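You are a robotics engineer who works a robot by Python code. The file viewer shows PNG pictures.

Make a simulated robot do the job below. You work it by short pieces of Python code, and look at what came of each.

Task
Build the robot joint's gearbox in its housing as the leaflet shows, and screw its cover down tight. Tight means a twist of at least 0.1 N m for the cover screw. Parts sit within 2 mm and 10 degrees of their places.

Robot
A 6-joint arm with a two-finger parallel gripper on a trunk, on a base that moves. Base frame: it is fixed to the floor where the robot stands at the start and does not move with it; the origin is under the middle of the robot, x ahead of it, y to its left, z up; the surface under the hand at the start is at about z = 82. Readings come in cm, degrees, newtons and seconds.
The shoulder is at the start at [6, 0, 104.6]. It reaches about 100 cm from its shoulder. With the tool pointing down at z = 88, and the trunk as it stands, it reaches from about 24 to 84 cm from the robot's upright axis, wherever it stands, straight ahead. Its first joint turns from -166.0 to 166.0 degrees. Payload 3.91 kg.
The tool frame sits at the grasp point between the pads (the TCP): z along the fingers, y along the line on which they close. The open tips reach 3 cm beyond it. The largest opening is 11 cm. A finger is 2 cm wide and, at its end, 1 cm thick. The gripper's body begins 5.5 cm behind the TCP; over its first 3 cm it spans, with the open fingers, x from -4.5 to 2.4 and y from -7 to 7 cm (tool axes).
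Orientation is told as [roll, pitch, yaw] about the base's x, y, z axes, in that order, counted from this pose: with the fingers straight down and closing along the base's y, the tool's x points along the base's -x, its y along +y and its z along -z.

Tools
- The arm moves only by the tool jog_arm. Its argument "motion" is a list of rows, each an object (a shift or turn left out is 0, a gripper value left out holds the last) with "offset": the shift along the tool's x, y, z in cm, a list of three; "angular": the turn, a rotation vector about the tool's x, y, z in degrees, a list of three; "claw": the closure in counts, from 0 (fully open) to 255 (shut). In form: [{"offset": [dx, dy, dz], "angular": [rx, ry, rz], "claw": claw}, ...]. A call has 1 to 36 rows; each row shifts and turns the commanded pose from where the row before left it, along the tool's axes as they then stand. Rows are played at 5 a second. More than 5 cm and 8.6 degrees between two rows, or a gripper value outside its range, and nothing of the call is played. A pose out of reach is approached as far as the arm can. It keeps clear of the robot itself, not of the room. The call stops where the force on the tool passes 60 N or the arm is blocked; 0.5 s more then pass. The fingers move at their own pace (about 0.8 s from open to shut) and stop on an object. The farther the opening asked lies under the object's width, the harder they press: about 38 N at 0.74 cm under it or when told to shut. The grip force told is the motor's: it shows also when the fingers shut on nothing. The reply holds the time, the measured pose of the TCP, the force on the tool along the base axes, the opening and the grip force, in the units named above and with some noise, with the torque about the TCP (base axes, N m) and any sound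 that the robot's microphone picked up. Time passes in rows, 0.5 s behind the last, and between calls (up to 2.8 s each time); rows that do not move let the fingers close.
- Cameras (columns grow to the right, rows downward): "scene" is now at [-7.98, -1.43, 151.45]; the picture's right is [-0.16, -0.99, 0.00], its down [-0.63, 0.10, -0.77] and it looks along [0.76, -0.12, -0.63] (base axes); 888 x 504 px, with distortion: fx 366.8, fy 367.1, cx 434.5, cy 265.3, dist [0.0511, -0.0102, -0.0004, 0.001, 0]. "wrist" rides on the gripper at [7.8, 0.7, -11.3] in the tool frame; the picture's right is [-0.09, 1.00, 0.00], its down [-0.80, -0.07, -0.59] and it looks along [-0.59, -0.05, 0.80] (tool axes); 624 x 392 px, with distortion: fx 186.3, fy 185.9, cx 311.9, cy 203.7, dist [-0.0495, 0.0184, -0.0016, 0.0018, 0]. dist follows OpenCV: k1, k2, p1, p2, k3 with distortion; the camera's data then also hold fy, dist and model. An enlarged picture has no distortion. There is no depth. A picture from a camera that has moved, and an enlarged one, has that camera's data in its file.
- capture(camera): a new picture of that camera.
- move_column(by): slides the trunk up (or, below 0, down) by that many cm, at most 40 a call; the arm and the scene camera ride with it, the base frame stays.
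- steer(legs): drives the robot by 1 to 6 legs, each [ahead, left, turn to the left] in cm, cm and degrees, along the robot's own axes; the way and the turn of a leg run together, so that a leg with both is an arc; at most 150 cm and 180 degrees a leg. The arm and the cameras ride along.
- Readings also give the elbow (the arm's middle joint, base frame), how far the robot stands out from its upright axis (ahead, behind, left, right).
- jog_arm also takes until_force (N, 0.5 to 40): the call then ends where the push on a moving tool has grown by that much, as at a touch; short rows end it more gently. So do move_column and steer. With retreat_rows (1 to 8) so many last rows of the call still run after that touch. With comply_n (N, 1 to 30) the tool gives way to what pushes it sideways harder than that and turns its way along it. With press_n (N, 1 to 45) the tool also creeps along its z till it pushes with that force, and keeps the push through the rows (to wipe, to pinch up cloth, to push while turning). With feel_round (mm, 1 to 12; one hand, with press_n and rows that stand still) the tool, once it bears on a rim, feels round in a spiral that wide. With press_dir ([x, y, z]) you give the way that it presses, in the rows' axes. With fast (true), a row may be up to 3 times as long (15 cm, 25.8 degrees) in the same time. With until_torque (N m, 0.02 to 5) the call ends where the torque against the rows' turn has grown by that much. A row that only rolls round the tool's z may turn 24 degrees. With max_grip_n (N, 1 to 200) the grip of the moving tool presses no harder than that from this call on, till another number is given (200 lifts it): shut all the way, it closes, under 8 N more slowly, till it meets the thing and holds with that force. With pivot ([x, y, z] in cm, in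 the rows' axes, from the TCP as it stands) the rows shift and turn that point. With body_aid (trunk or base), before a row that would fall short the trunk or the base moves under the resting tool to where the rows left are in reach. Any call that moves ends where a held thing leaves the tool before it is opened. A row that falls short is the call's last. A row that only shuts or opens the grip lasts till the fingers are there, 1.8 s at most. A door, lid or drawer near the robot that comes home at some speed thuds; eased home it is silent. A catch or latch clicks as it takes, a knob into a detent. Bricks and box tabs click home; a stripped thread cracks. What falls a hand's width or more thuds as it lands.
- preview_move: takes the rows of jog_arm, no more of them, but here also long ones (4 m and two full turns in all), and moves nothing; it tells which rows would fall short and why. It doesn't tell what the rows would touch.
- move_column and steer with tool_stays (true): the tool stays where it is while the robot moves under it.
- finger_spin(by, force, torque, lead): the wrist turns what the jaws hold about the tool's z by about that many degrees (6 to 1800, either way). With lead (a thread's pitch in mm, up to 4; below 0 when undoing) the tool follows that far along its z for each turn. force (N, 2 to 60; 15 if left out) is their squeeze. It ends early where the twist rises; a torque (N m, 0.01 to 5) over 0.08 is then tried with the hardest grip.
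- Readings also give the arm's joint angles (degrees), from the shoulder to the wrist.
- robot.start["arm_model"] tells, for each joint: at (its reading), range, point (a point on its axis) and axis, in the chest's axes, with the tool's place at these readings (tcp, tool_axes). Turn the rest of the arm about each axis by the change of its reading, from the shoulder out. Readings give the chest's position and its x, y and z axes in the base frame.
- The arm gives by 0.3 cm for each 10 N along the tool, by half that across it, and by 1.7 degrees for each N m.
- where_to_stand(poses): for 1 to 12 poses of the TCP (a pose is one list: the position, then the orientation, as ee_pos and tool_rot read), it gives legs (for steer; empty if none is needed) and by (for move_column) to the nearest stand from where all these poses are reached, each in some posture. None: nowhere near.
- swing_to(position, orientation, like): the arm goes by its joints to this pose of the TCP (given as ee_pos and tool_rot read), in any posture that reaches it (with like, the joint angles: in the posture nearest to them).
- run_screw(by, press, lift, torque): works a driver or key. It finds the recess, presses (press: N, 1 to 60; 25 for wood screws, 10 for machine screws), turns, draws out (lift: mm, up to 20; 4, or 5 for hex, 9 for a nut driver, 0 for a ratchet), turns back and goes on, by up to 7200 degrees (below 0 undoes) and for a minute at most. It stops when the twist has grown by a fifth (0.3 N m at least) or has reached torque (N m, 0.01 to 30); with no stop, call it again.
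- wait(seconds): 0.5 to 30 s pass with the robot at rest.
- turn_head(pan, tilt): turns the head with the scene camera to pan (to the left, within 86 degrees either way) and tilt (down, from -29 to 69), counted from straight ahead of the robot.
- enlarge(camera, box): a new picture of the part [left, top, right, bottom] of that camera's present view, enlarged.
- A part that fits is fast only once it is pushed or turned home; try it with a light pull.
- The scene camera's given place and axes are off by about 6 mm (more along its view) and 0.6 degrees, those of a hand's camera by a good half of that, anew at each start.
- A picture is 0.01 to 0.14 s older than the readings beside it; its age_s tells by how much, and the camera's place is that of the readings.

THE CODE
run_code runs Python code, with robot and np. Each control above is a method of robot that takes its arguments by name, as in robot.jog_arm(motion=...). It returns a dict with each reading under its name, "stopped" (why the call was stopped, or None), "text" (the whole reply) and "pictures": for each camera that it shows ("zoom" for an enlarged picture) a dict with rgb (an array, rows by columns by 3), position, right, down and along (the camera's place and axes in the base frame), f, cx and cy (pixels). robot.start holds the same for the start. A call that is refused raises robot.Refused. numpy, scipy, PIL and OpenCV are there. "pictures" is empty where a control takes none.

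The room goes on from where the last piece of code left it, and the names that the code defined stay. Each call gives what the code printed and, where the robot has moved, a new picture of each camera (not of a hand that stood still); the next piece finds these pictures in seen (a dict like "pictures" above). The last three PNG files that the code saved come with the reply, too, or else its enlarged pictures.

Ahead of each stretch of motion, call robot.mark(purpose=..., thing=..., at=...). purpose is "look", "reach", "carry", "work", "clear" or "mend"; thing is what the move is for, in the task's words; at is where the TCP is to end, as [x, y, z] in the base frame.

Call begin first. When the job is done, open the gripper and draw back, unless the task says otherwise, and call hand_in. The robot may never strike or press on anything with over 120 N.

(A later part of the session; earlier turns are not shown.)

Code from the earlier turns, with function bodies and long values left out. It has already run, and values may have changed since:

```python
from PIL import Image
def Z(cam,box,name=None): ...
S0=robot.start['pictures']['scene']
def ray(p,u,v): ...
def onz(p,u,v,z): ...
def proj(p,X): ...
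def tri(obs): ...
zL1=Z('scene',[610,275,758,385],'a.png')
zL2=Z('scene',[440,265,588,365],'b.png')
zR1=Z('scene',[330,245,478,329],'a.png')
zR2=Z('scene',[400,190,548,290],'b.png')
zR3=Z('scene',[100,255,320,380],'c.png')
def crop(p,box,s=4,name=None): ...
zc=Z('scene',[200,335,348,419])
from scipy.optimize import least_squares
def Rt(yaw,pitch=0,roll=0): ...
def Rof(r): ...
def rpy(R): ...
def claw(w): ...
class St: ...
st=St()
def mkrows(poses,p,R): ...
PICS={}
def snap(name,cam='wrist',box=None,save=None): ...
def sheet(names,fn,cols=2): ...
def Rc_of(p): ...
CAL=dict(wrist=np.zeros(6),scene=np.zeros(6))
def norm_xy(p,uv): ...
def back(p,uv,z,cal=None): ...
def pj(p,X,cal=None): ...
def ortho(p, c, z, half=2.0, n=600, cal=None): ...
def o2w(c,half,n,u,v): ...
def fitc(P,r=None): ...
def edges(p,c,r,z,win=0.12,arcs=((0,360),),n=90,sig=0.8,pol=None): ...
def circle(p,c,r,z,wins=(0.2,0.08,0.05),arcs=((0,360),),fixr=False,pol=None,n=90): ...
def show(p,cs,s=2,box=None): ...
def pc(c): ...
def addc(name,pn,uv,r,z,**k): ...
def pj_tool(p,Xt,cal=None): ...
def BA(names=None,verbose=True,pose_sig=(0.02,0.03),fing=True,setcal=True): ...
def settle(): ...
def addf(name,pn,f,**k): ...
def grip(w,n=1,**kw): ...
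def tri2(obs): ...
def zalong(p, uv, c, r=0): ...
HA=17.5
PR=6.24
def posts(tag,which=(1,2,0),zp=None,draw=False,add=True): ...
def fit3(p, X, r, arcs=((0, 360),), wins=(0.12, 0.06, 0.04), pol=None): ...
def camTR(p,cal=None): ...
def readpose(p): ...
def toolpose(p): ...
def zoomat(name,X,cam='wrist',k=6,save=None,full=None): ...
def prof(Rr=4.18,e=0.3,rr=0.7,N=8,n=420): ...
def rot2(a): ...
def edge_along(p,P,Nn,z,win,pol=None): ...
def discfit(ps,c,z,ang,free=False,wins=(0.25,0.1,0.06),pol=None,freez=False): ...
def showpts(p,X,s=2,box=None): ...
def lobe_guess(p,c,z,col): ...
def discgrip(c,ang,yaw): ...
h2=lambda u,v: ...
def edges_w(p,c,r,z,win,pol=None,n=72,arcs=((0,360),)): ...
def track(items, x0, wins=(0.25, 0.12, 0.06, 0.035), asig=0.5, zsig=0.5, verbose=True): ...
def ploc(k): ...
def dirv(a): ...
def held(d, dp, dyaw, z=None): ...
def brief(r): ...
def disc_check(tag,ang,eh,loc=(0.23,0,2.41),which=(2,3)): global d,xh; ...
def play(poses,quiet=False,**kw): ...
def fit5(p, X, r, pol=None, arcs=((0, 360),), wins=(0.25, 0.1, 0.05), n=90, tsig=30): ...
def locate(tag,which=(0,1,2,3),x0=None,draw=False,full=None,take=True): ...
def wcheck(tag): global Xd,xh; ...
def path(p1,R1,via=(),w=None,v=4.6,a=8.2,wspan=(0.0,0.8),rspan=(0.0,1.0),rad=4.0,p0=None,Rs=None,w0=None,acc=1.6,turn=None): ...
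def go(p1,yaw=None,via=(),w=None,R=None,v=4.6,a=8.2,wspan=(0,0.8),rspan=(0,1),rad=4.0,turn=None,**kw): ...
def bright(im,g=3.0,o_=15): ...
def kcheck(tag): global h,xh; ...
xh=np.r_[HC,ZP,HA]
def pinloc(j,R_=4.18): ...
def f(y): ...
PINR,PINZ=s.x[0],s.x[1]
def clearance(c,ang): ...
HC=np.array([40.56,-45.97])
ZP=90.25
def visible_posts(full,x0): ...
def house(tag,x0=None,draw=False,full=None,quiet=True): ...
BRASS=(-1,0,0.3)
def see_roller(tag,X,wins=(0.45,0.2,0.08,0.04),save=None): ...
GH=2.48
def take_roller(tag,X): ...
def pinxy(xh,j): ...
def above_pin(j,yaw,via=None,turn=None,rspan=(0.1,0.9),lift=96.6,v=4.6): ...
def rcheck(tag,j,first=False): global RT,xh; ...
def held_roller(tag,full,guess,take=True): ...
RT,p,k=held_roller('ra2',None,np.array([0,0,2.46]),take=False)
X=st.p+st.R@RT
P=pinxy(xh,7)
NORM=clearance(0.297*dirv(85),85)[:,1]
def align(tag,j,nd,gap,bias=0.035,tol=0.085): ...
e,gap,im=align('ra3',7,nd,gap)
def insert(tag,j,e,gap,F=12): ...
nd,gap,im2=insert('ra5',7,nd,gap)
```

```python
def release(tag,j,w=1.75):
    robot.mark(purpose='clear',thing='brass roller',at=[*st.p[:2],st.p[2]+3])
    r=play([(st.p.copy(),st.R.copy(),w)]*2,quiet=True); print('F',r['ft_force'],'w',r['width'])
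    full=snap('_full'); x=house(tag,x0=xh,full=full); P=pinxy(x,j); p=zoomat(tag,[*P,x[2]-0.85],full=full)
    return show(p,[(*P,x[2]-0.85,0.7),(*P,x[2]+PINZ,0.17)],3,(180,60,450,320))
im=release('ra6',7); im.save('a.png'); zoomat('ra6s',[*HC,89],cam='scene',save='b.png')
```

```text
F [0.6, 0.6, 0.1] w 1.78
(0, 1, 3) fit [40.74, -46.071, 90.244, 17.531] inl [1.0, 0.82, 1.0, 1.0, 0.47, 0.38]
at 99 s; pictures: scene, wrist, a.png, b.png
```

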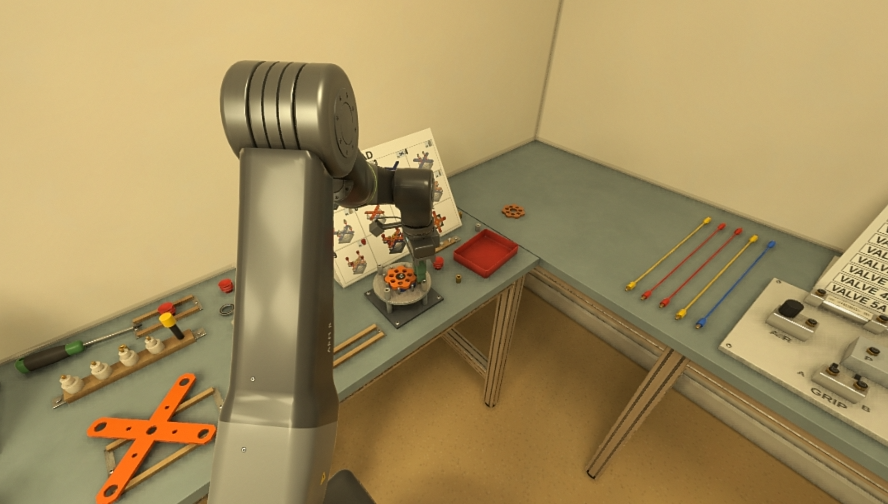

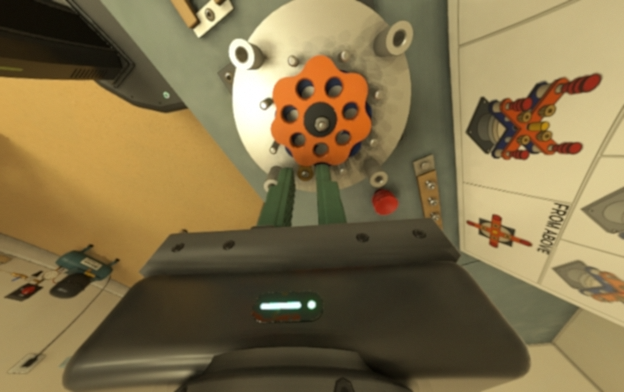

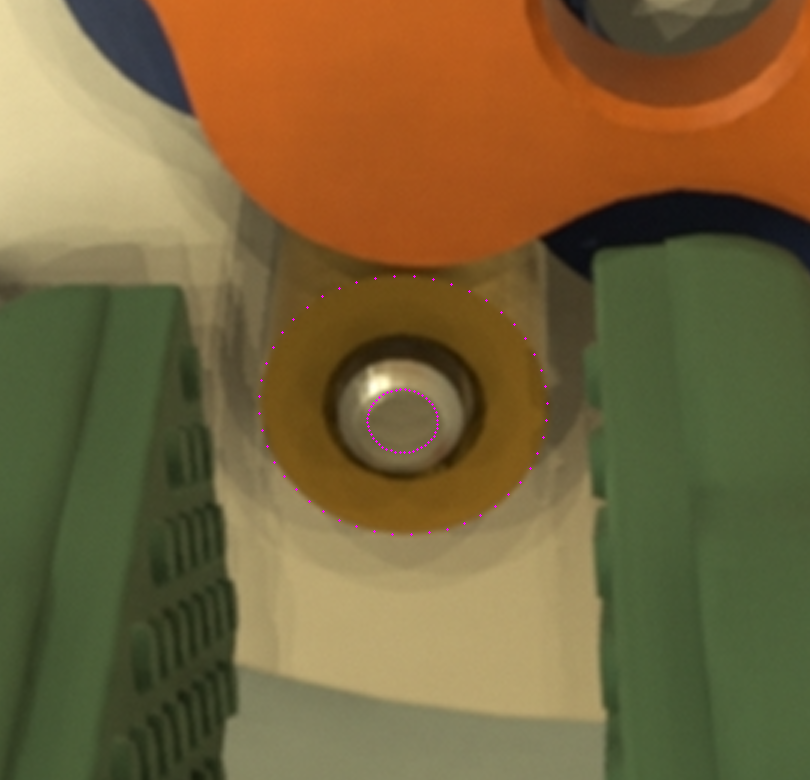

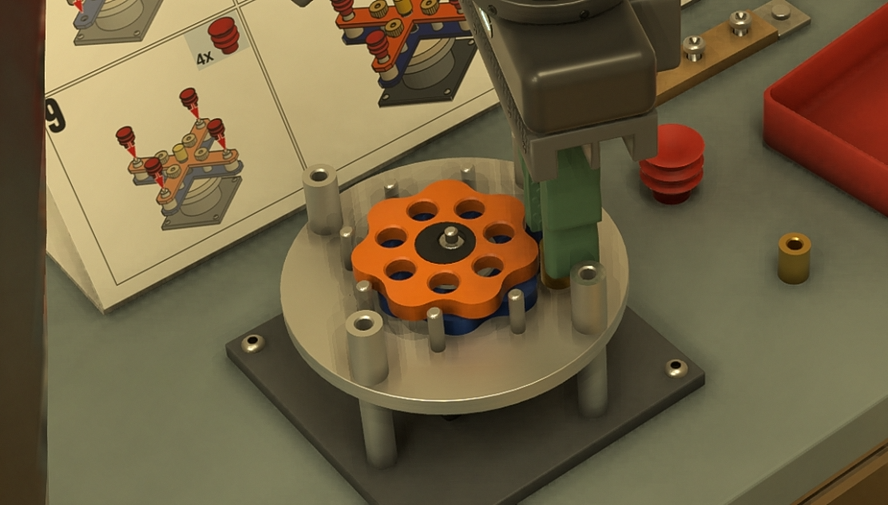

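```python
HC=np.array([40.62,-46.03])
def reach_roller(X,yaw,via=None,turn=None,rspan=(0.1,0.9),lift=95.5,v=4.6,hover=4.7):
    robot.mark(purpose='reach',thing='brass roller',at=[X[0],X[1],X[2]+GH])
    via=[np.r_[st.p[:2],lift]]+(via or [])+[np.r_[X[0],X[1],lift]]
    return go([X[0],X[1],X[2]+hover],yaw=yaw,via=via,w=2.7,wspan=(0.25,0.75),rad=2.2 if len(via)<3 else 3.0,turn=turn,rspan=rspan,v=v)
def align(tag,j,nd,gap,bias=0.015,tol=0.085):
    b=bias*dirv(NORM[j]); im=None
    for it in range(3):
        e=nd+b
        if gap<0.3 and np.linalg.norm(e)<tol: break
        L=np.linalg.norm(e); g=e*max(0.6,(L-0.05)/L); dz=max(gap-0.15,0.02)
        q=st.p+np.r_[g,-dz]
        r=play(path(q,st.R,via=[[q[0],q[1],st.p[2]-0.3*dz]] if gap>0.7 else (),v=0.5),until_force=4,quiet=True)
        nd,gap,im=rcheck(tag+'_%d'%it,j)
    return nd+b,gap,im
def seat(tag,j):
    nd,gap,im0=rcheck(tag+'2',j,True)
    assert np.linalg.norm(nd)<0.6 and 0.2<gap<0.95 and abs(RT[0])<0.35 and abs(RT[1])<0.08
    e,gap,im=align(tag+'3',j,nd,gap); assert np.linalg.norm(e)<0.11
    nd,gap,im2=insert(tag+'4',j,e,gap)
    if gap<-1.2:
        im3=release(tag+'6',j); sheet([im0,im3],'a.png'); return True
    sheet([im0,im2],'a.png'); print('NOT DOWN'); return False
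r=reach_roller([34.72,-59.9,83.7],-95,v=3.5)
take_roller('rb',[34.72,-59.9,83.7])
r=above_pin(0,-72.5,v=3.5)
ok=seat('rb',0)
```

```text
t 101.0 pos [34.68, -59.96, 88.41] rot [0.3, 0.0, -94.5] F [0.5, -0.3, -0.1] T [0.0, -0.01, 0.03] w 2.69 g 0.0 stop 
    cmd [ 34.72 -59.9   88.4 ] [  0.   0. -95.] err [-0.04 -0.06  0.01]
c [34.68, -59.957] r 0.700 z 83.73 inl 1.00 rms 0.0033
c [34.726, -59.994] r 0.700 z 83.70 inl 0.99 rms 0.0036
in tool [-0.03  0.05  2.51]
t 103.0 pos [34.48, -60.01, 86.12] rot [-0.3, -0.1, -95.1] F [-0.4, 0.1, 3.6] T [0.02, 0.0, 0.0] w 1.3 g 27.1 stop 
    cmd [ 34.71 -59.98  86.19] [  0.   0. -95.] err [-0.23 -0.03 -0.07]
t 105.2 pos [40.03, -50.05, 94.22] rot [0.1, 0.0, -72.4] F [0.1, 0.8, 1.3] T [0.01, -0.01, 0.0] w 1.3 g 27.2 stop 
    cmd [ 40.25 -50.23  94.36] [  0.    0.  -72.5] err [-0.22  0.18 -0.14]
(0, 1, 2) fit [40.644, -46.206, 90.394, 17.46] inl [1.0, 0.81, 0.88, 1.0, 1.0, 0.88]
held [ 0.02 -0.02  2.48] bottom-top [-0.02 -0.02] inl 0.95
need [ 0.04 -0.19] bottom over plate 2.34 over pin 0.40 tips over disc 1.82
(0, 1, 2) fit [40.621, -46.121, 90.374, 17.482] inl [1.0, 0.81, 0.89, 1.0, 1.0, 0.9]
held [-0.07 -0.03  2.63] bottom-top [ 0.01 -0.02] inl 0.91
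need [-0.03  0.14] bottom over plate 1.95 over pin 0.02 tips over disc 1.58
(0, 1, 2) fit [40.662, -46.108, 90.361, 17.48] inl [1.0, 0.81, 0.9, 1.0, 1.0, 0.88]
held [-0.07 -0.03  2.63] bottom-top [ 0.01 -0.02] inl 0.95
need [0.03 0.08] bottom over plate 1.95 over pin 0.01 tips over disc 1.58
t 108.1 pos [40.22, -50.22, 92.56] rot [0.1, 0.0, -72.4] F [-0.8, 0.1, -0.1] T [0.03, 0.02, -0.03] w 1.3 g 26.5 stop 
    cmd [ 40.28 -50.27  92.63] [  0.    0.  -72.5] err [-0.06  0.05 -0.07]
(0, 2) fit [40.609, -46.11, 90.299, 17.509] inl [1.0, 0.79, 1.0, 0.88]
held [-0.07 -0.03  2.63] bottom-top [-0.01 -0.04] inl 0.55
need [-0.04  0.04] bottom over plate 0.55 over pin -1.38 tips over disc 0.18
F [0.1, -1.1, 0.4] w 1.78
(0, 2) fit [40.593, -46.088, 90.305, 17.499] inl [1.0, 0.81, 1.0, 0.88]
at 109 s; pictures: scene, wrist, b.png, a.png
```

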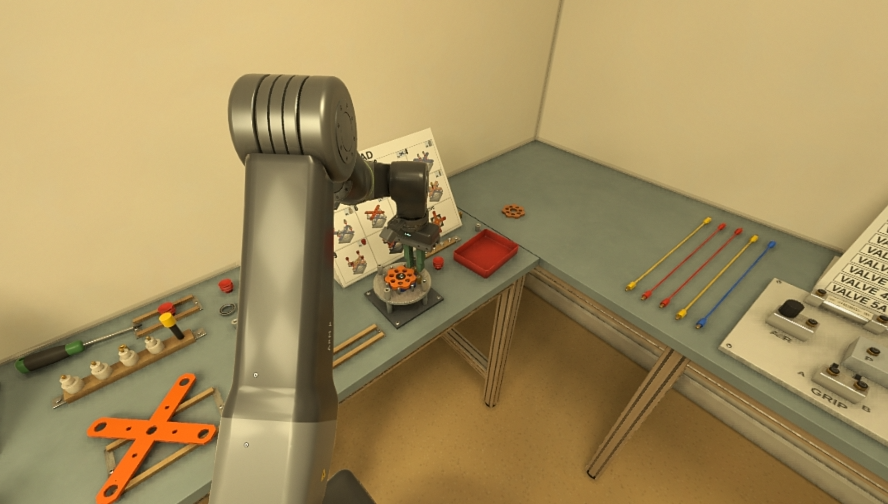

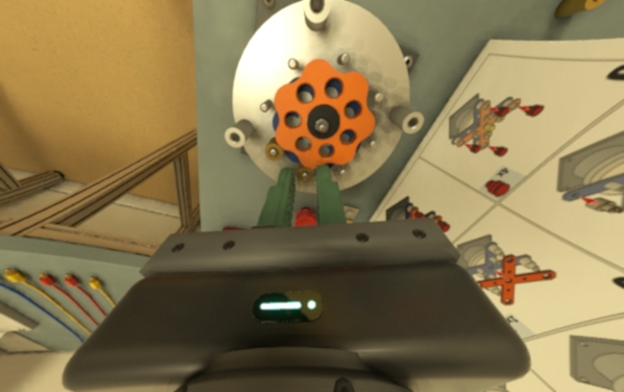

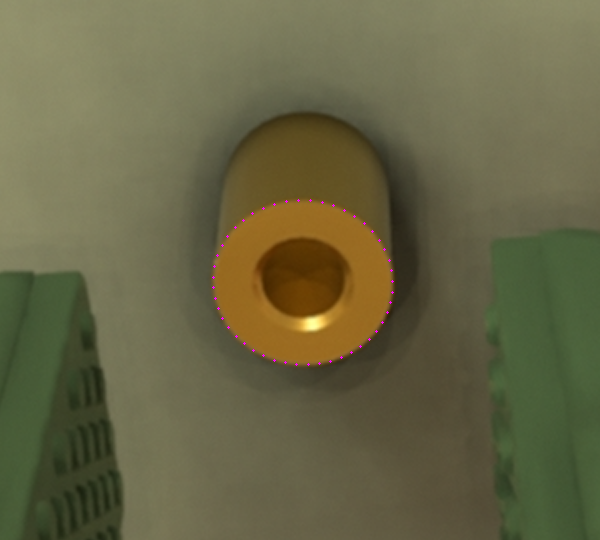

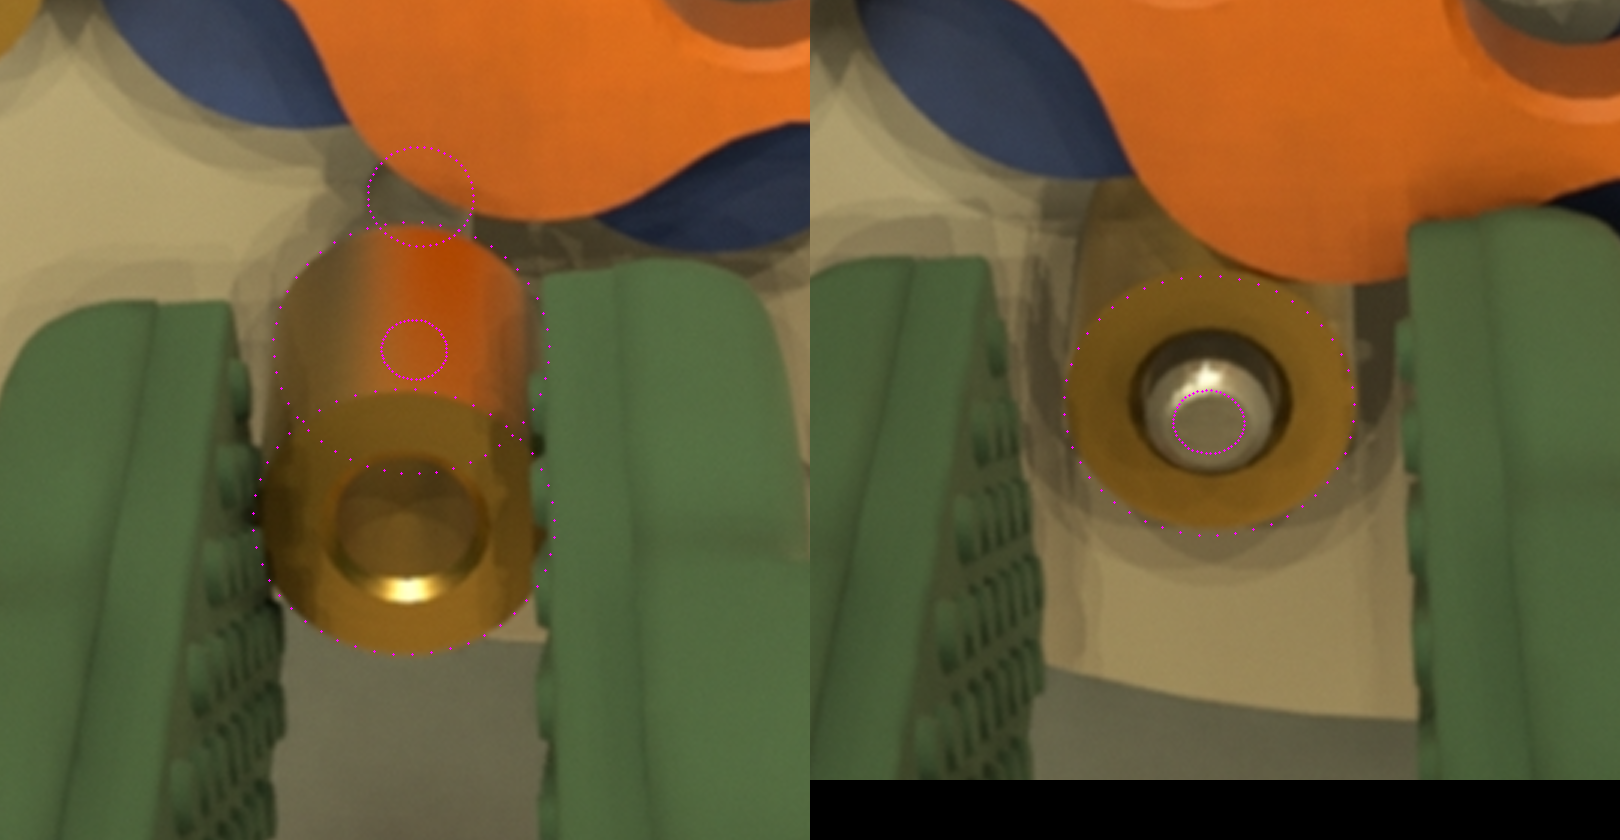

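```python
def held_roller(tag,full,guess,take=True):
    g=np.array([guess[0],guess[1],2.51]); X=st.p+st.R@g; p=zoomat(tag,X,full=full) if take else PICS[tag]
    yaw=rpy(st.R)[2]; far=(yaw-58,yaw+58); near=(yaw+122,yaw+238)
    k=circle(p,X[:2],0.7,X[2],wins=(0.25,0.08),arcs=(far,),fixr=True,pol=BRASS)
    k=circle(p,k['c'],0.7,X[2],wins=(0.05,0.035),arcs=(far,near),fixr=True)
    kb=circle(p,k['c'],0.7,X[2]-1.8,wins=(0.1,0.05),arcs=((yaw+135,yaw+225),),fixr=True)
    RT=st.R.T@(np.r_[k['c'],X[2]]-st.p); RB=st.R.T@(np.r_[kb['c'],X[2]-1.8]-st.p)
    print('held',np.round(RT,3),'inl %.2f'%k['inl'],'bottom-top',np.round((RB-RT)[:2],3),'inl %.2f'%kb['inl'])
    if kb['inl']>0.9 and abs(RB[0]-RT[0])>0.05: RT[0]=RB[0]; print('  tilted: using bottom')
    return RT,p,k
X=[71.44,6.49,83.7]
r=reach_roller(X,0,via=[[57,-14,99]],lift=98.5)
take_roller('rc',X)
r=above_pin(1,-72.5,via=[[57,-14,99]],lift=98.5)
ok=seat('rc',1)
```

```text
t 114.1 pos [71.26, 6.54, 88.11] rot [0.0, 0.0, 0.2] F [0.2, 0.9, 0.3] T [0.01, 0.0, -0.01] w 2.59 g 0.1 stop 
    cmd [71.44  6.49 88.4 ] [0. 0. 0.] err [-0.18  0.05 -0.29]
c [71.38, 6.351] r 0.700 z 84.00 inl 1.00 rms 0.0031
c [71.446, 6.432] r 0.700 z 83.90 inl 0.97 rms 0.0031
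in tool [-0.07  0.08  2.58]
t 116.0 pos [71.26, 6.44, 86.32] rot [-0.2, 0.1, 0.1] F [-0.6, -0.9, -0.2] T [0.04, 0.01, 0.02] w 1.29 g 27.0 stop 
    cmd [71.43  6.41 86.4 ] [0. 0. 0.] err [-0.17  0.03 -0.08]
t 120.3 pos [43.42, -49.13, 94.31] rot [-0.2, -0.1, -72.4] F [-0.4, -0.4, -0.3] T [0.01, -0.02, 0.0] w 1.29 g 27.1 stop 
    cmd [ 43.33 -49.26  94.36] [  0.    0.  -72.5] err [ 0.09  0.13 -0.05]
(0, 1, 2) fit [40.425, -46.019, 90.31, 17.436] inl [1.0, 0.81, 0.92, 1.0, 1.0, 0.86]
held [ 0.08 -0.01  2.51] inl 0.81 bottom-top [-0.04 -0.02] inl 0.95
need [-0.16 -0.06] bottom over plate 2.39 over pin 0.46 tips over disc 1.90
(0, 1, 2) fit [40.507, -46.115, 90.393, 17.423] inl [1.0, 0.81, 0.89, 1.0, 1.0, 0.86]
held [ 0.07 -0.01  2.51] inl 0.96 bottom-top [0.09 0.1 ] inl 0.64
need [ 0.03 -0.1 ] bottom over plate 2.00 over pin 0.07 tips over disc 1.51
(0, 1, 2) fit [40.526, -46.192, 90.386, 17.436] inl [1.0, 0.81, 0.92, 1.0, 1.0, 0.86]
held [ 0.07 -0.01  2.51] inl 0.96 bottom-top [-0.03 -0.03] inl 1.00
need [ 0.03 -0.11] bottom over plate 1.99 over pin 0.05 tips over disc 1.50
(0, 1, 2) fit [40.535, -46.246, 90.365, 17.422] inl [1.0, 0.81, 0.92, 1.0, 1.0, 0.88]
held [ 0.07 -0.02  2.51] inl 0.89 bottom-top [0.1  0.09] inl 0.64
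need [ 0.02 -0.09] bottom over plate 1.99 over pin 0.06 tips over disc 1.50
t 124.0 pos [43.13, -49.28, 92.6] rot [0.0, 0.2, -72.4] F [-0.1, 5.5, 2.8] T [0.18, 0.02, 0.0] w 1.29 g 27.2 stop 
    cmd [ 43.28 -49.52  92.63] [  0.    0.  -72.5] err [-0.15  0.24 -0.03]
(0, 1, 2) fit [40.54, -46.259, 90.268, 17.436] inl [1.0, 0.81, 0.83, 0.91, 1.0, 0.85]
held [ 0.08 -0.01  2.51] inl 0.56 bottom-top [ 0.04 -0.03] inl 0.59
need [ 0.   -0.05] bottom over plate 0.71 over pin -1.23 tips over disc 0.22
F [0.1, 0.5, 0.3] w 1.78
(0, 1, 2) fit [40.509, -46.243, 90.283, 17.431] inl [1.0, 0.81, 0.93, 0.88, 1.0, 0.82]
at 126 s; pictures: scene, wrist, b.png, a.png
```

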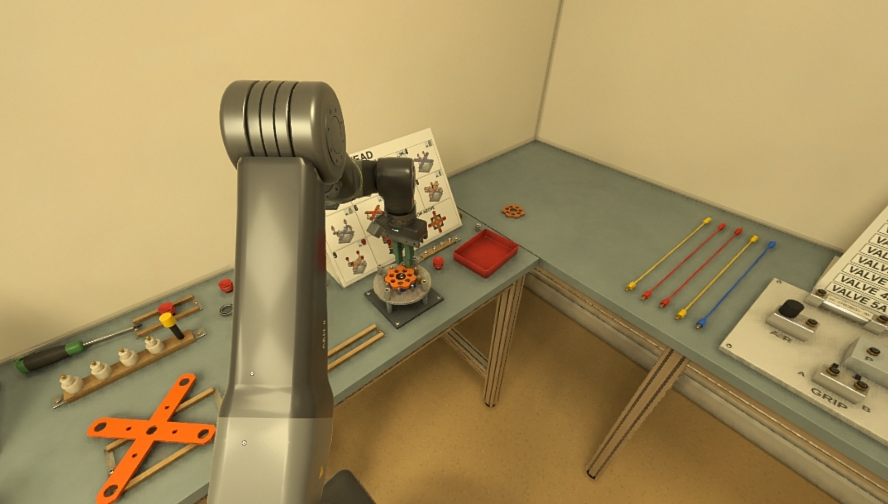

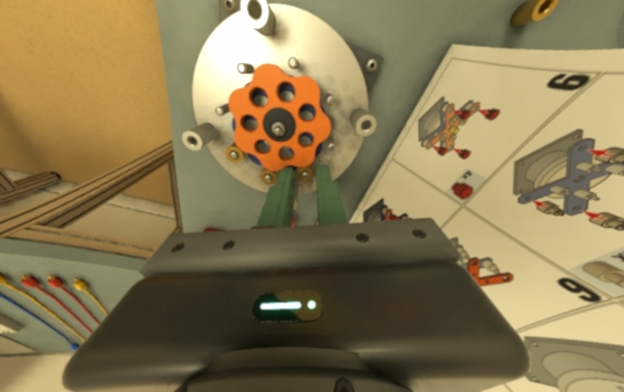

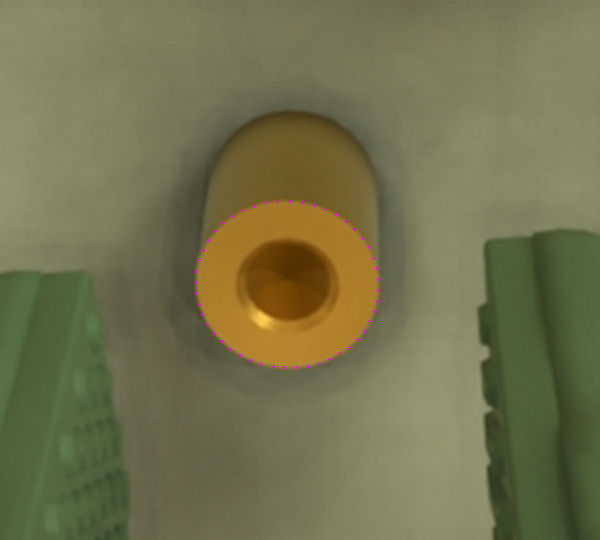

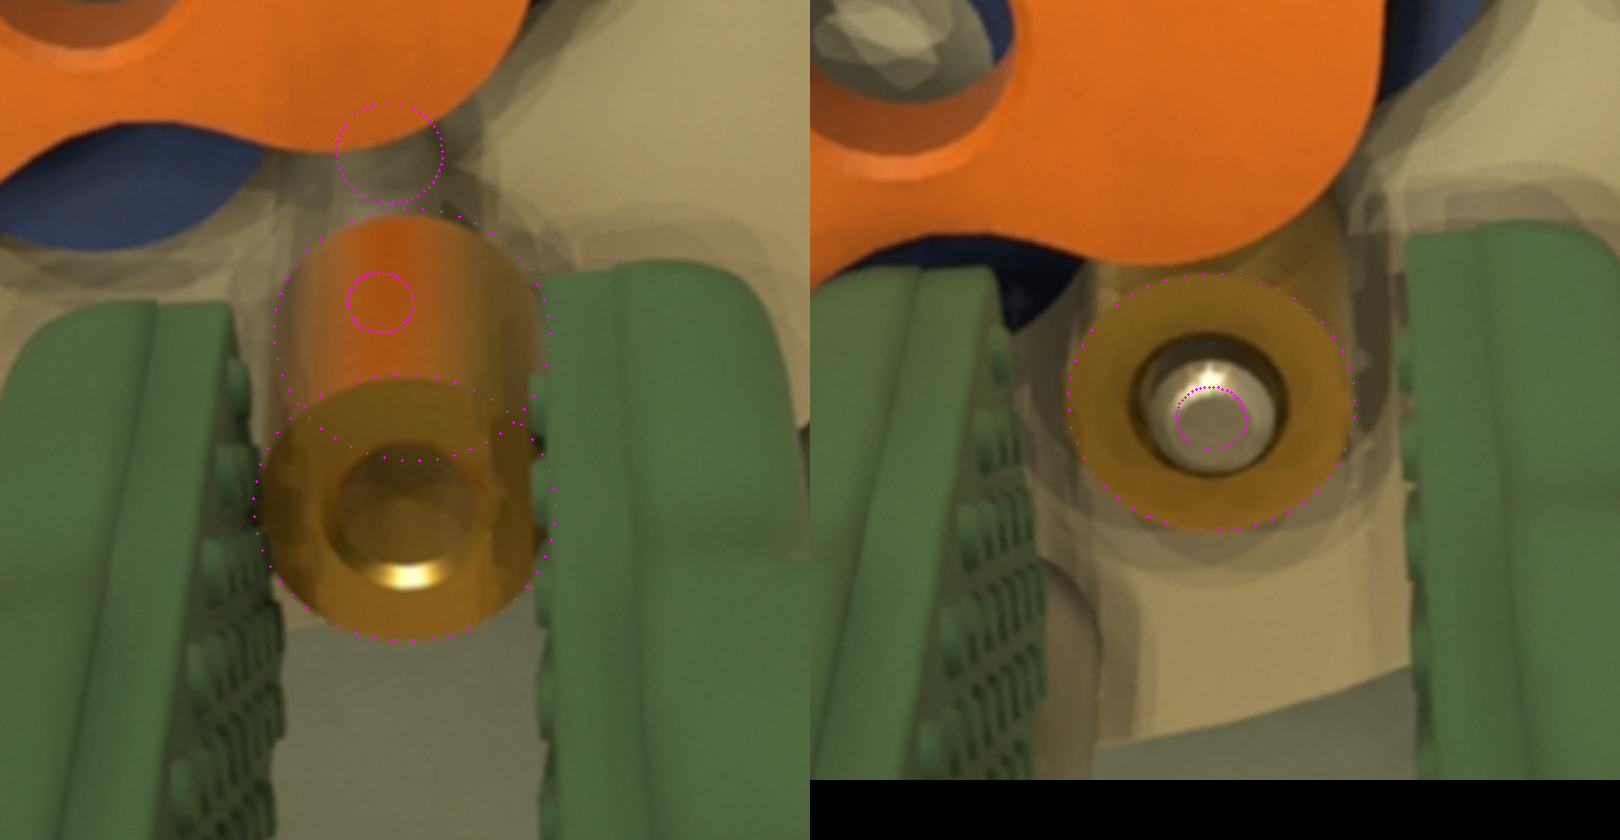

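```python
Hc=np.array([40.56,-45.98])
KP=[(zR1,(299,120),[*(Hc+PR*dirv(17.5)),90.27]),(zR1,(509,77),[*(Hc+PR*dirv(287.5)),90.27]),(zR1,(567,218),[*(Hc+PR*dirv(197.5)),90.27]),(zR1,(345,268),[*(Hc+PR*dirv(107.5)),90.27]),
(zR1,(135,377),[45.42,-34.0,83.72]),(zR1,(774,189),[34.72,-59.95,83.72]),(zc,(280+434/6,120+350/6),[47.3,-11.6,82.75]),
(zL1,(480,303),[71.44,6.45,83.75]),(zL1,(352,247),[72.0,12.47,82.72]),(S0,(459,367),[38.46,-13.68,83.72]),(S0,(503,365),[37.6,-23.15,83.72]),(S0,(672,353.5),[34.72,-59.95,83.72]),(S0,(542,365),[36.74,-31.62,83.1])]
def f(c): return np.concatenate([(pj(p,X,c)[0]-uv)/p['f']*80/0.08 for p,uv,X in KP]+[c[:3]/0.6,c[3:]/0.6])
s=least_squares(f,np.zeros(6)); print(s.x,np.round(s.fun*0.08,2)); CAL['scene']=s.x
LR=back(zL2,[(255,269),(301,322),(343,412)],83.72); print('rollers',LR)
print('plate screws',back(zL2,[(366,305),(535,432),(668,324)],82.9))
cs=back(zL2,[(366,305),(668,324)],82.9).mean(0); zpl=zalong(zL2,(532,244),cs)[0]; print('centre',cs,zpl)
B=back(zL2,[(463,195),(591,201),(474,286),(607,292)],zpl); print(B,[zalong(zL2,uv,b)[0] for uv,b in zip([(474,120),(604,127),(485,212),(622,219)],B)])
FL=back(zL2,(398,103),84.2)[0]; print('flange',FL,zalong(zL2,(402,58),FL),'cup',back(zL2,(317,186),85))
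print('r5',back(PICS['h1_full'] if 'h1_full' in PICS else S0,(519,293),83.72), circle(PICS['h1_r5'],[58.9,-34.2],0.7,83.72,wins=(0.6,0.3,0.1,0.05),pol=BRASS,fixr=True)['c'])
print('r7',back(zR2,(378,114),83.72),back(S0,(704,284),83.72),'leaflet BR',back(zR2,(386,181),82.0))
print('bearing',back(zR3,(508,215),82.7),'cover',back(zR3,(705,55),83.5))
```

```text
[-0.06  0.27  1.49 -0.05 -0.26  0.17] [ 0.04  0.04  0.07  0.03  0.15  0.1   0.02  0.1  -0.02  0.01 -0.01 -0.03 -0.08 -0.13 -0.02 -0.13 -0.07 -0.11 -0.09  0.07 -0.03 -0.05  0.09  0.15
 -0.03 -0.07 -0.01  0.04  0.2  -0.01 -0.03  0.02]
rollers [[42.3  45.4  83.72]
 [41.19 41.61 83.72]
 [38.29 36.82 83.72]]
plate screws [[44.91 40.48 82.9 ]
 [44.11 30.3  82.9 ]
 [54.16 29.42 82.9 ]]
centre [49.54 34.95 82.9 ] 87.73815378789216
[[49.99 39.14 87.74]
 [53.98 34.54 87.74]
 [45.41 35.31 87.74]
 [49.36 30.81 87.74]] [np.float64(92.54747237270448), np.float64(92.43854441201763), np.float64(92.4130316913519), np.float64(92.32673800046629)]
flange [56.79 47.57 84.2 ] (np.float64(87.33654942830721), 0.13713107612025777) cup [[47.94 46.16 85.  ]]
r5 [[ 58.23 -33.96  83.72]] [ 58.45 -34.14]
r7 [[ 54.15 -82.12  83.72]] [[ 53.85 -82.31  83.72]] leaflet BR [[ 50.52 -78.95  82.  ]]
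bearing [[ 67.21 -13.52  82.7 ]] cover [[ 71.03 -28.41  83.5 ]]
at 126 s; pictures: none, as the robot has not moved
```

```python
HC=np.array([40.55,-46.05])
def held_roller(tag,full,guess,take=True):
    X=st.p+st.R@guess; p=zoomat(tag,X,full=full) if take else PICS[tag]
    yaw=rpy(st.R)[2]; far=(yaw-58,yaw+58); near=(yaw+122,yaw+238)
    k=circle(p,X[:2],0.7,X[2],wins=(0.25,0.08),arcs=(far,),fixr=True,pol=BRASS)
    x=np.r_[k['c'],X[2],0]
    for i in range(3): x=track([(p,(0,0),0,0.7,None,(far,near))],x,(0.06,0.04),zsig=0.05,verbose=False)
    RT=st.R.T@(x[:3]-st.p)
    if not 2.35<RT[2]<2.75:
        print('  odd depth',RT); x=np.r_[k['c'],X[2],0]
    o_,_=camTR(p); z2=x[2]+0.04; x[:2]=o_[:2]+(x[:2]-o_[:2])*(o_[2]-z2)/(o_[2]-x[2]); x[2]=z2
    RT=st.R.T@(x[:3]-st.p); print('held',np.round(RT,3))
    return RT,p,dict(c=x[:2],z=x[2],r=0.7)
def align(tag,j,nd,gap,bias=0.015,tol=0.1):
    b=bias*dirv(NORM[j]); im=None
    for it in range(3):
        e=nd+b
        if np.linalg.norm(e)<(tol if gap<0.35 else 0.06): break
        L=np.linalg.norm(e); g=e*max(0.7,(L-0.05)/L); dz=max(gap-0.25,0.03)
        q=st.p+np.r_[g,-dz]
        r=play(path(q,st.R,v=0.5),until_force=4,quiet=True)
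        nd,gap,im=rcheck(tag+'_%d'%it,j)
    return nd+b,gap,im
def above_pin(j,yaw,via=None,turn=None,rspan=(0.1,0.9),lift=96.6,v=4.6,rad=None):
    tp=pinxy(np.r_[HC,ZP,HA],j); z=ZP+PINZ+0.7+1.8+GH
    robot.mark(purpose='carry',thing='brass roller',at=[*tp,ZP-0.85+3.1])
    via=[np.r_[st.p[:2],lift]]+(via or [])+[np.r_[tp,lift]]
    return go([*tp,z],yaw=yaw,via=via,rad=rad or (2.2 if len(via)<3 else 3.0),turn=turn,rspan=rspan,v=v)
X=[38.29,36.82,83.72]
r=reach_roller(X,-10,via=[[43,-3,100]],lift=98.5,hover=5.2)
full=snap('_full'); zoomat('rd_r2',[41.19,41.61,83.72],full=full); zoomat('rd_r1',[42.3,45.4,83.72],full=full)
Image.fromarray(full['rgb']).save('c.png')
Xr,k=see_roller('rd0',np.array(X),wins=(0.6,0.3,0.1,0.05),save='b.png')
```

```text
t 131.6 pos [38.09, 36.77, 88.66] rot [-0.2, 0.1, -9.9] F [-0.7, -0.5, 0.2] T [-0.04, 0.0, -0.02] w 2.7 g 0.0 stop 
    cmd [38.29 36.82 88.92] [  0.   0. -10.] err [-0.2  -0.05 -0.26]
c [38.624, 36.907] r 0.700 z 84.06 inl 1.00 rms 0.0031
at 132 s; pictures: scene, wrist, c.png, b.png
```

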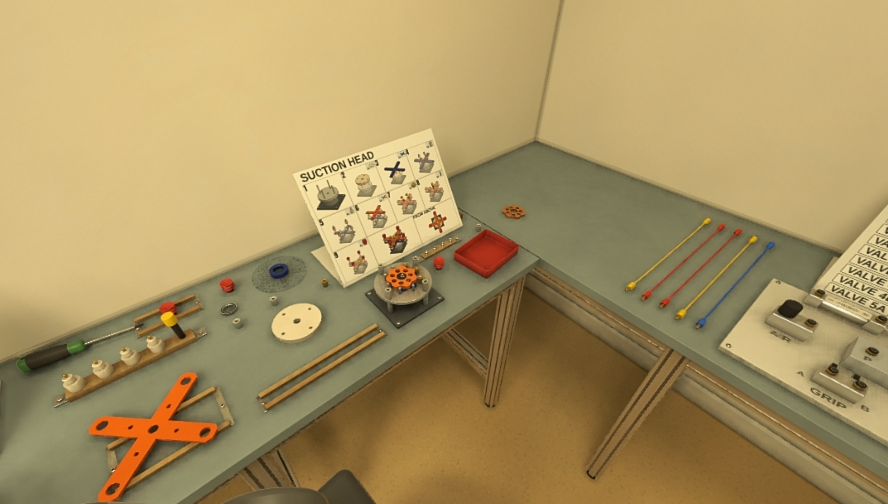

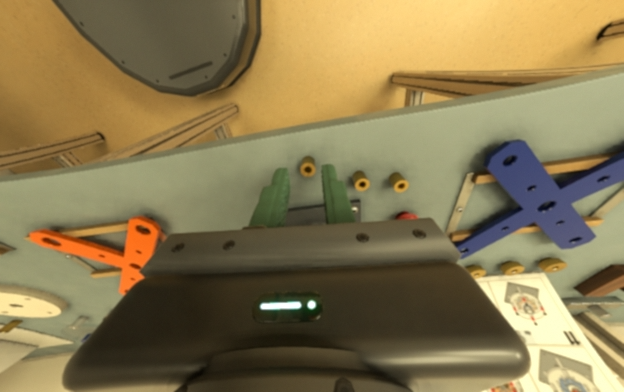

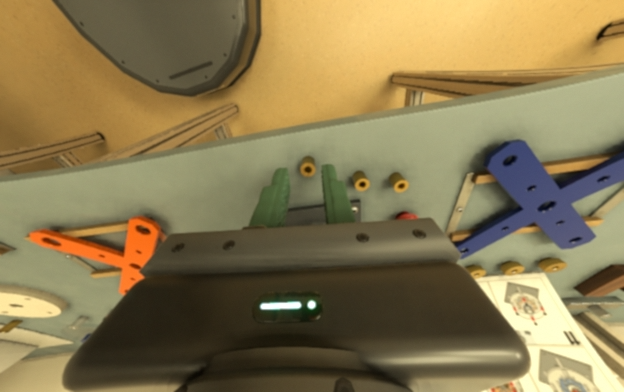

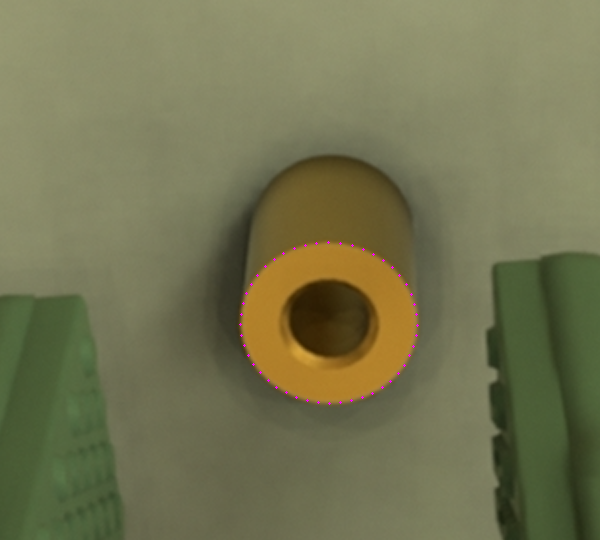

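```python
LRm=[]
for nm,X0 in (('rd_r2',[41.5,41.7]),('rd_r1',[42.6,45.5])):
    k2=circle(PICS[nm],X0,0.7,Xr[2],wins=(0.5,0.2,0.08,0.04),pol=BRASS); pc(k2); LRm.append(np.r_[k2['c'],Xr[2]])
take_roller('rd',Xr)
r=above_pin(2,17.5,via=[[43,-3,100]],lift=98.8)
ok=seat('rd',2)
```

```text
c [41.555, 41.706] r 0.701 z 84.06 inl 1.00 rms 0.0033
c [42.734, 45.516] r 0.704 z 84.06 inl 1.00 rms 0.0042
c [38.626, 36.902] r 0.700 z 84.05 inl 1.00 rms 0.0025
c [38.415, 36.965] r 0.700 z 84.00 inl 0.99 rms 0.0029
in tool [0.22 0.03 2.53]
t 133.8 pos [38.2, 37.02, 86.2] rot [0.0, -0.1, -9.8] F [-0.2, 0.3, 0.2] T [0.03, 0.0, 0.03] w 1.31 g 26.8 stop 
    cmd [38.47 36.95 86.49] [  0.   0. -10.] err [-0.27  0.07 -0.29]
t 139.8 pos [44.6, -46.36, 94.32] rot [0.0, -0.1, 17.4] F [-0.3, 0.5, -0.4] T [0.01, 0.0, 0.0] w 1.31 g 26.6 stop 
    cmd [ 44.75 -46.42  94.51] [ 0.   0.  17.5] err [-0.15  0.06 -0.19]
(1, 2, 3) fit [40.714, -46.1, 90.496, 17.662] inl [1.0, 1.0, 0.86, 1.0, 1.0, 0.82]
held [-0.06 -0.02  2.48]
need [ 0.1  -0.04] bottom over plate 2.38 over pin 0.45 tips over disc 1.87
(1, 2, 3) fit [40.69, -46.171, 90.449, 17.67] inl [1.0, 1.0, 0.85, 1.0, 1.0, 0.82]
held [-0.05 -0.02  2.46]
need [ 0.01 -0.07] bottom over plate 2.25 over pin 0.31 tips over disc 1.71
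t 142.3 pos [44.71, -46.3, 92.68] rot [0.1, -0.1, 17.4] F [-0.4, 1.2, 0.7] T [0.03, 0.0, 0.01] w 1.31 g 26.9 stop 
    cmd [ 44.84 -46.5   92.72] [ 0.   0.  17.5] err [-0.13  0.2  -0.04]
(1, 3) fit [40.721, -46.099, 90.397, 17.676] inl [1.0, 1.0, 1.0, 0.83]
held [-0.06 -0.02  2.48]
need [0.02 0.05] bottom over plate 0.69 over pin -1.24 tips over disc 0.17
F [-0.7, -0.3, 0.7] w 1.81
(1, 3) fit [40.699, -46.064, 90.398, 17.698] inl [1.0, 1.0, 1.0, 0.82]
at 143 s; pictures: scene, wrist, b.png, a.png
```

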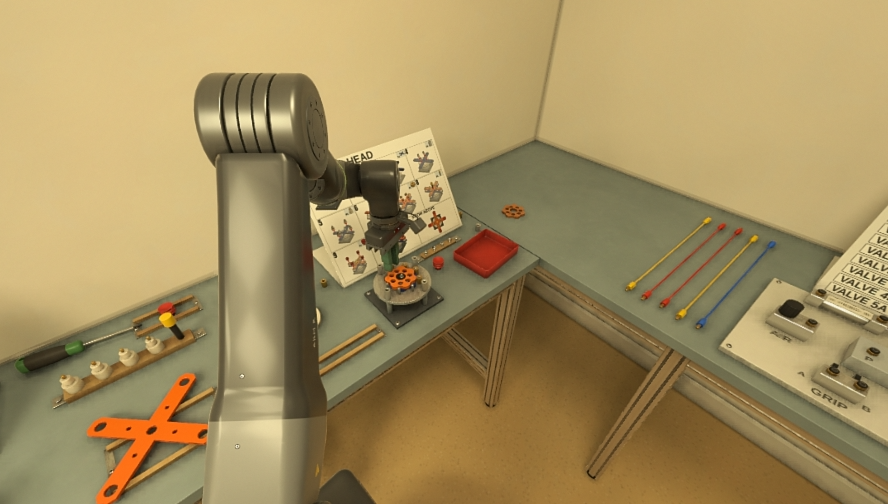

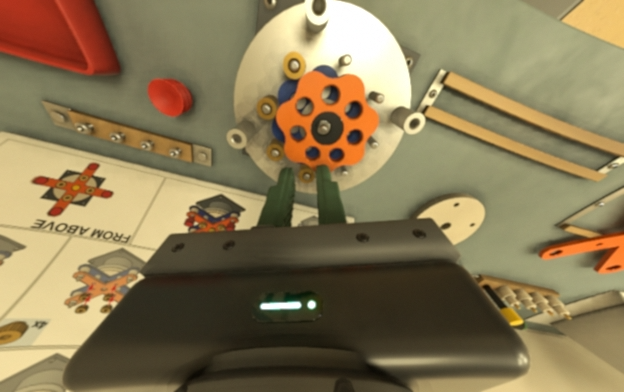

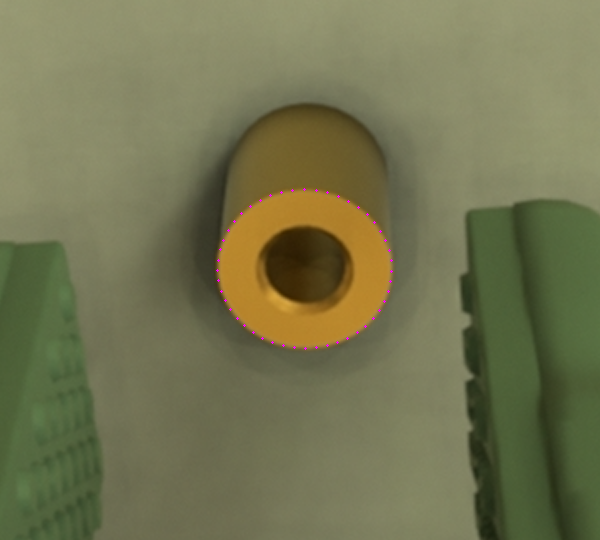

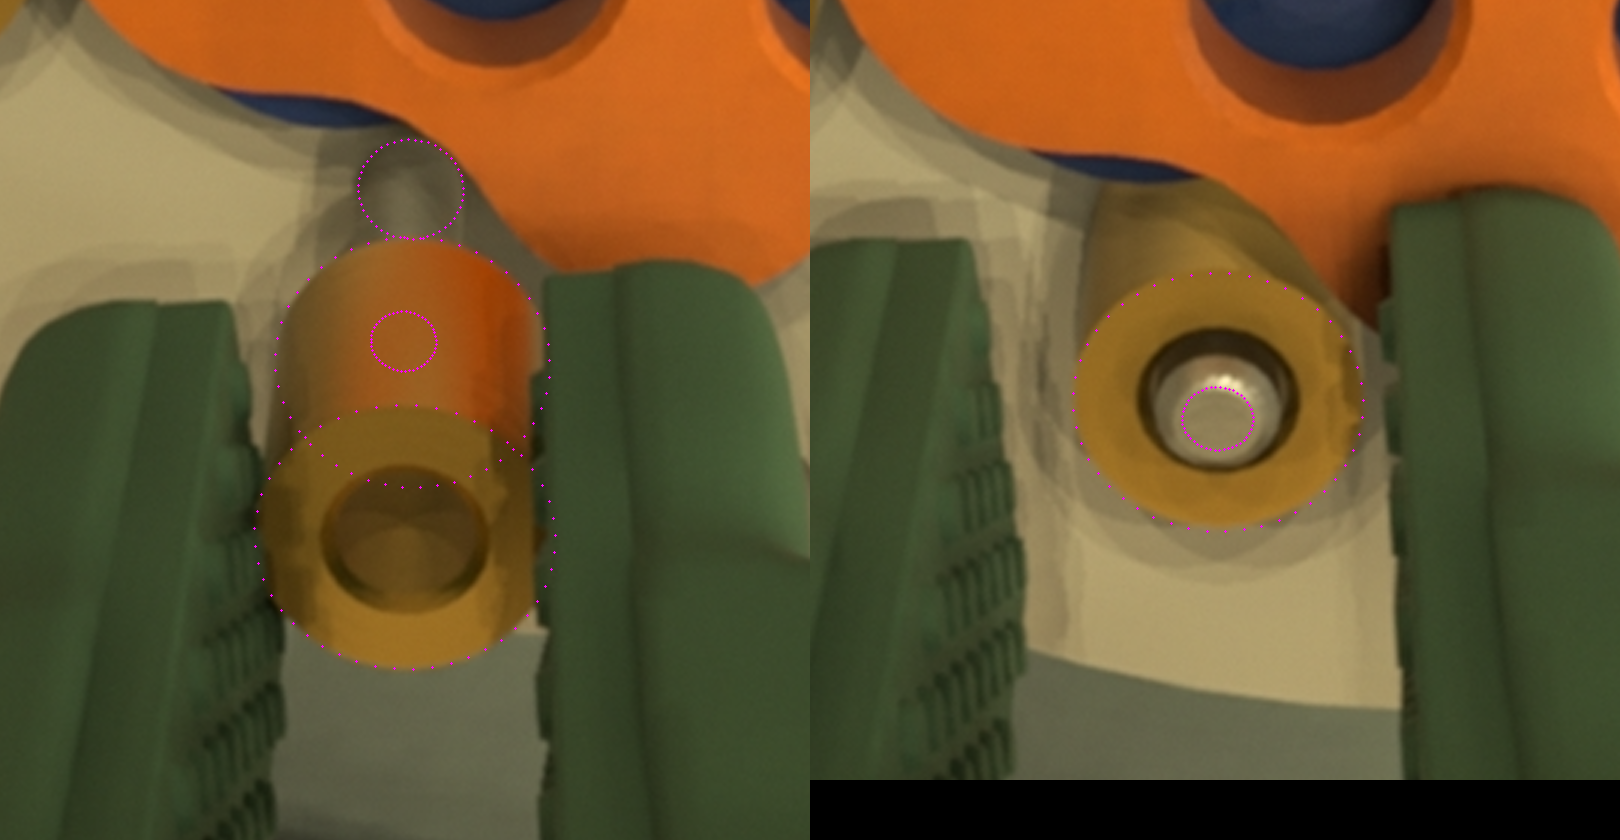

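```python
HC=np.array([40.66,-46.08]); ZP=90.38
X=LRm[0]-[0.1,0,0.05]
r=reach_roller(X,-35,via=[[43,-3,100]],lift=98.8)
take_roller('re',X)
r=above_pin(3,17.5,via=[[43,-3,100]],lift=98.8)
ok=seat('re',3)
```

```text
t 149.4 pos [41.27, 41.83, 88.3] rot [-0.2, -0.2, -34.8] F [-0.9, 0.5, 0.2] T [0.01, 0.02, -0.04] w 2.71 g 0.0 stop 
    cmd [41.46 41.71 88.71] [  0.   0. -35.] err [-0.19  0.12 -0.41]
c [41.484, 41.641] r 0.700 z 84.08 inl 1.00 rms 0.0029
c [41.471, 41.581] r 0.700 z 84.12 inl 0.99 rms 0.0033
in tool [-0.02 -0.06  2.44]
t 151.5 pos [41.27, 41.69, 86.23] rot [0.1, -0.2, -34.7] F [0.3, 0.5, 0.4] T [0.01, 0.03, 0.02] w 1.32 g 26.6 stop 
    cmd [41.47 41.6  86.59] [  0.   0. -35.] err [-0.2   0.09 -0.36]
t 157.4 pos [43.86, -43.52, 94.38] rot [0.0, 0.0, 17.4] F [-0.1, -0.9, -0.3] T [-0.02, 0.02, 0.0] w 1.32 g 26.9 stop 
    cmd [ 43.89 -43.37  94.64] [ 0.   0.  17.5] err [-0.03 -0.15 -0.26]
(1, 2, 3) fit [40.613, -45.953, 90.446, 17.668] inl [0.96, 1.0, 1.0, 0.92, 1.0, 0.79]
held [-0.01 -0.03  2.52]
need [-0.07  0.16] bottom over plate 2.53 over pin 0.60 tips over disc 2.05
(1, 2, 3) fit [40.641, -45.906, 90.471, 17.657] inl [0.99, 1.0, 1.0, 0.92, 1.0, 0.78]
held [-0.01 -0.03  2.51]
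need [0.   0.09] bottom over plate 2.16 over pin 0.23 tips over disc 1.67
t 160.0 pos [43.67, -43.33, 92.68] rot [-0.2, -0.1, 17.4] F [1.5, -1.3, 1.4] T [-0.06, -0.05, 0.01] w 1.32 g 26.8 stop 
    cmd [ 43.86 -43.2   92.74] [ 0.   0.  17.5] err [-0.19 -0.13 -0.06]
(1, 2, 3) fit [40.696, -45.951, 90.296, 17.637] inl [0.97, 1.0, 1.0, 0.9, 1.0, 0.79]
held [-0.   -0.03  2.51]
need [ 0.05 -0.01] bottom over plate 0.79 over pin -1.14 tips over disc 0.30
NOT DOWN
at 160 s; pictures: scene, wrist, b.png, a.png
```

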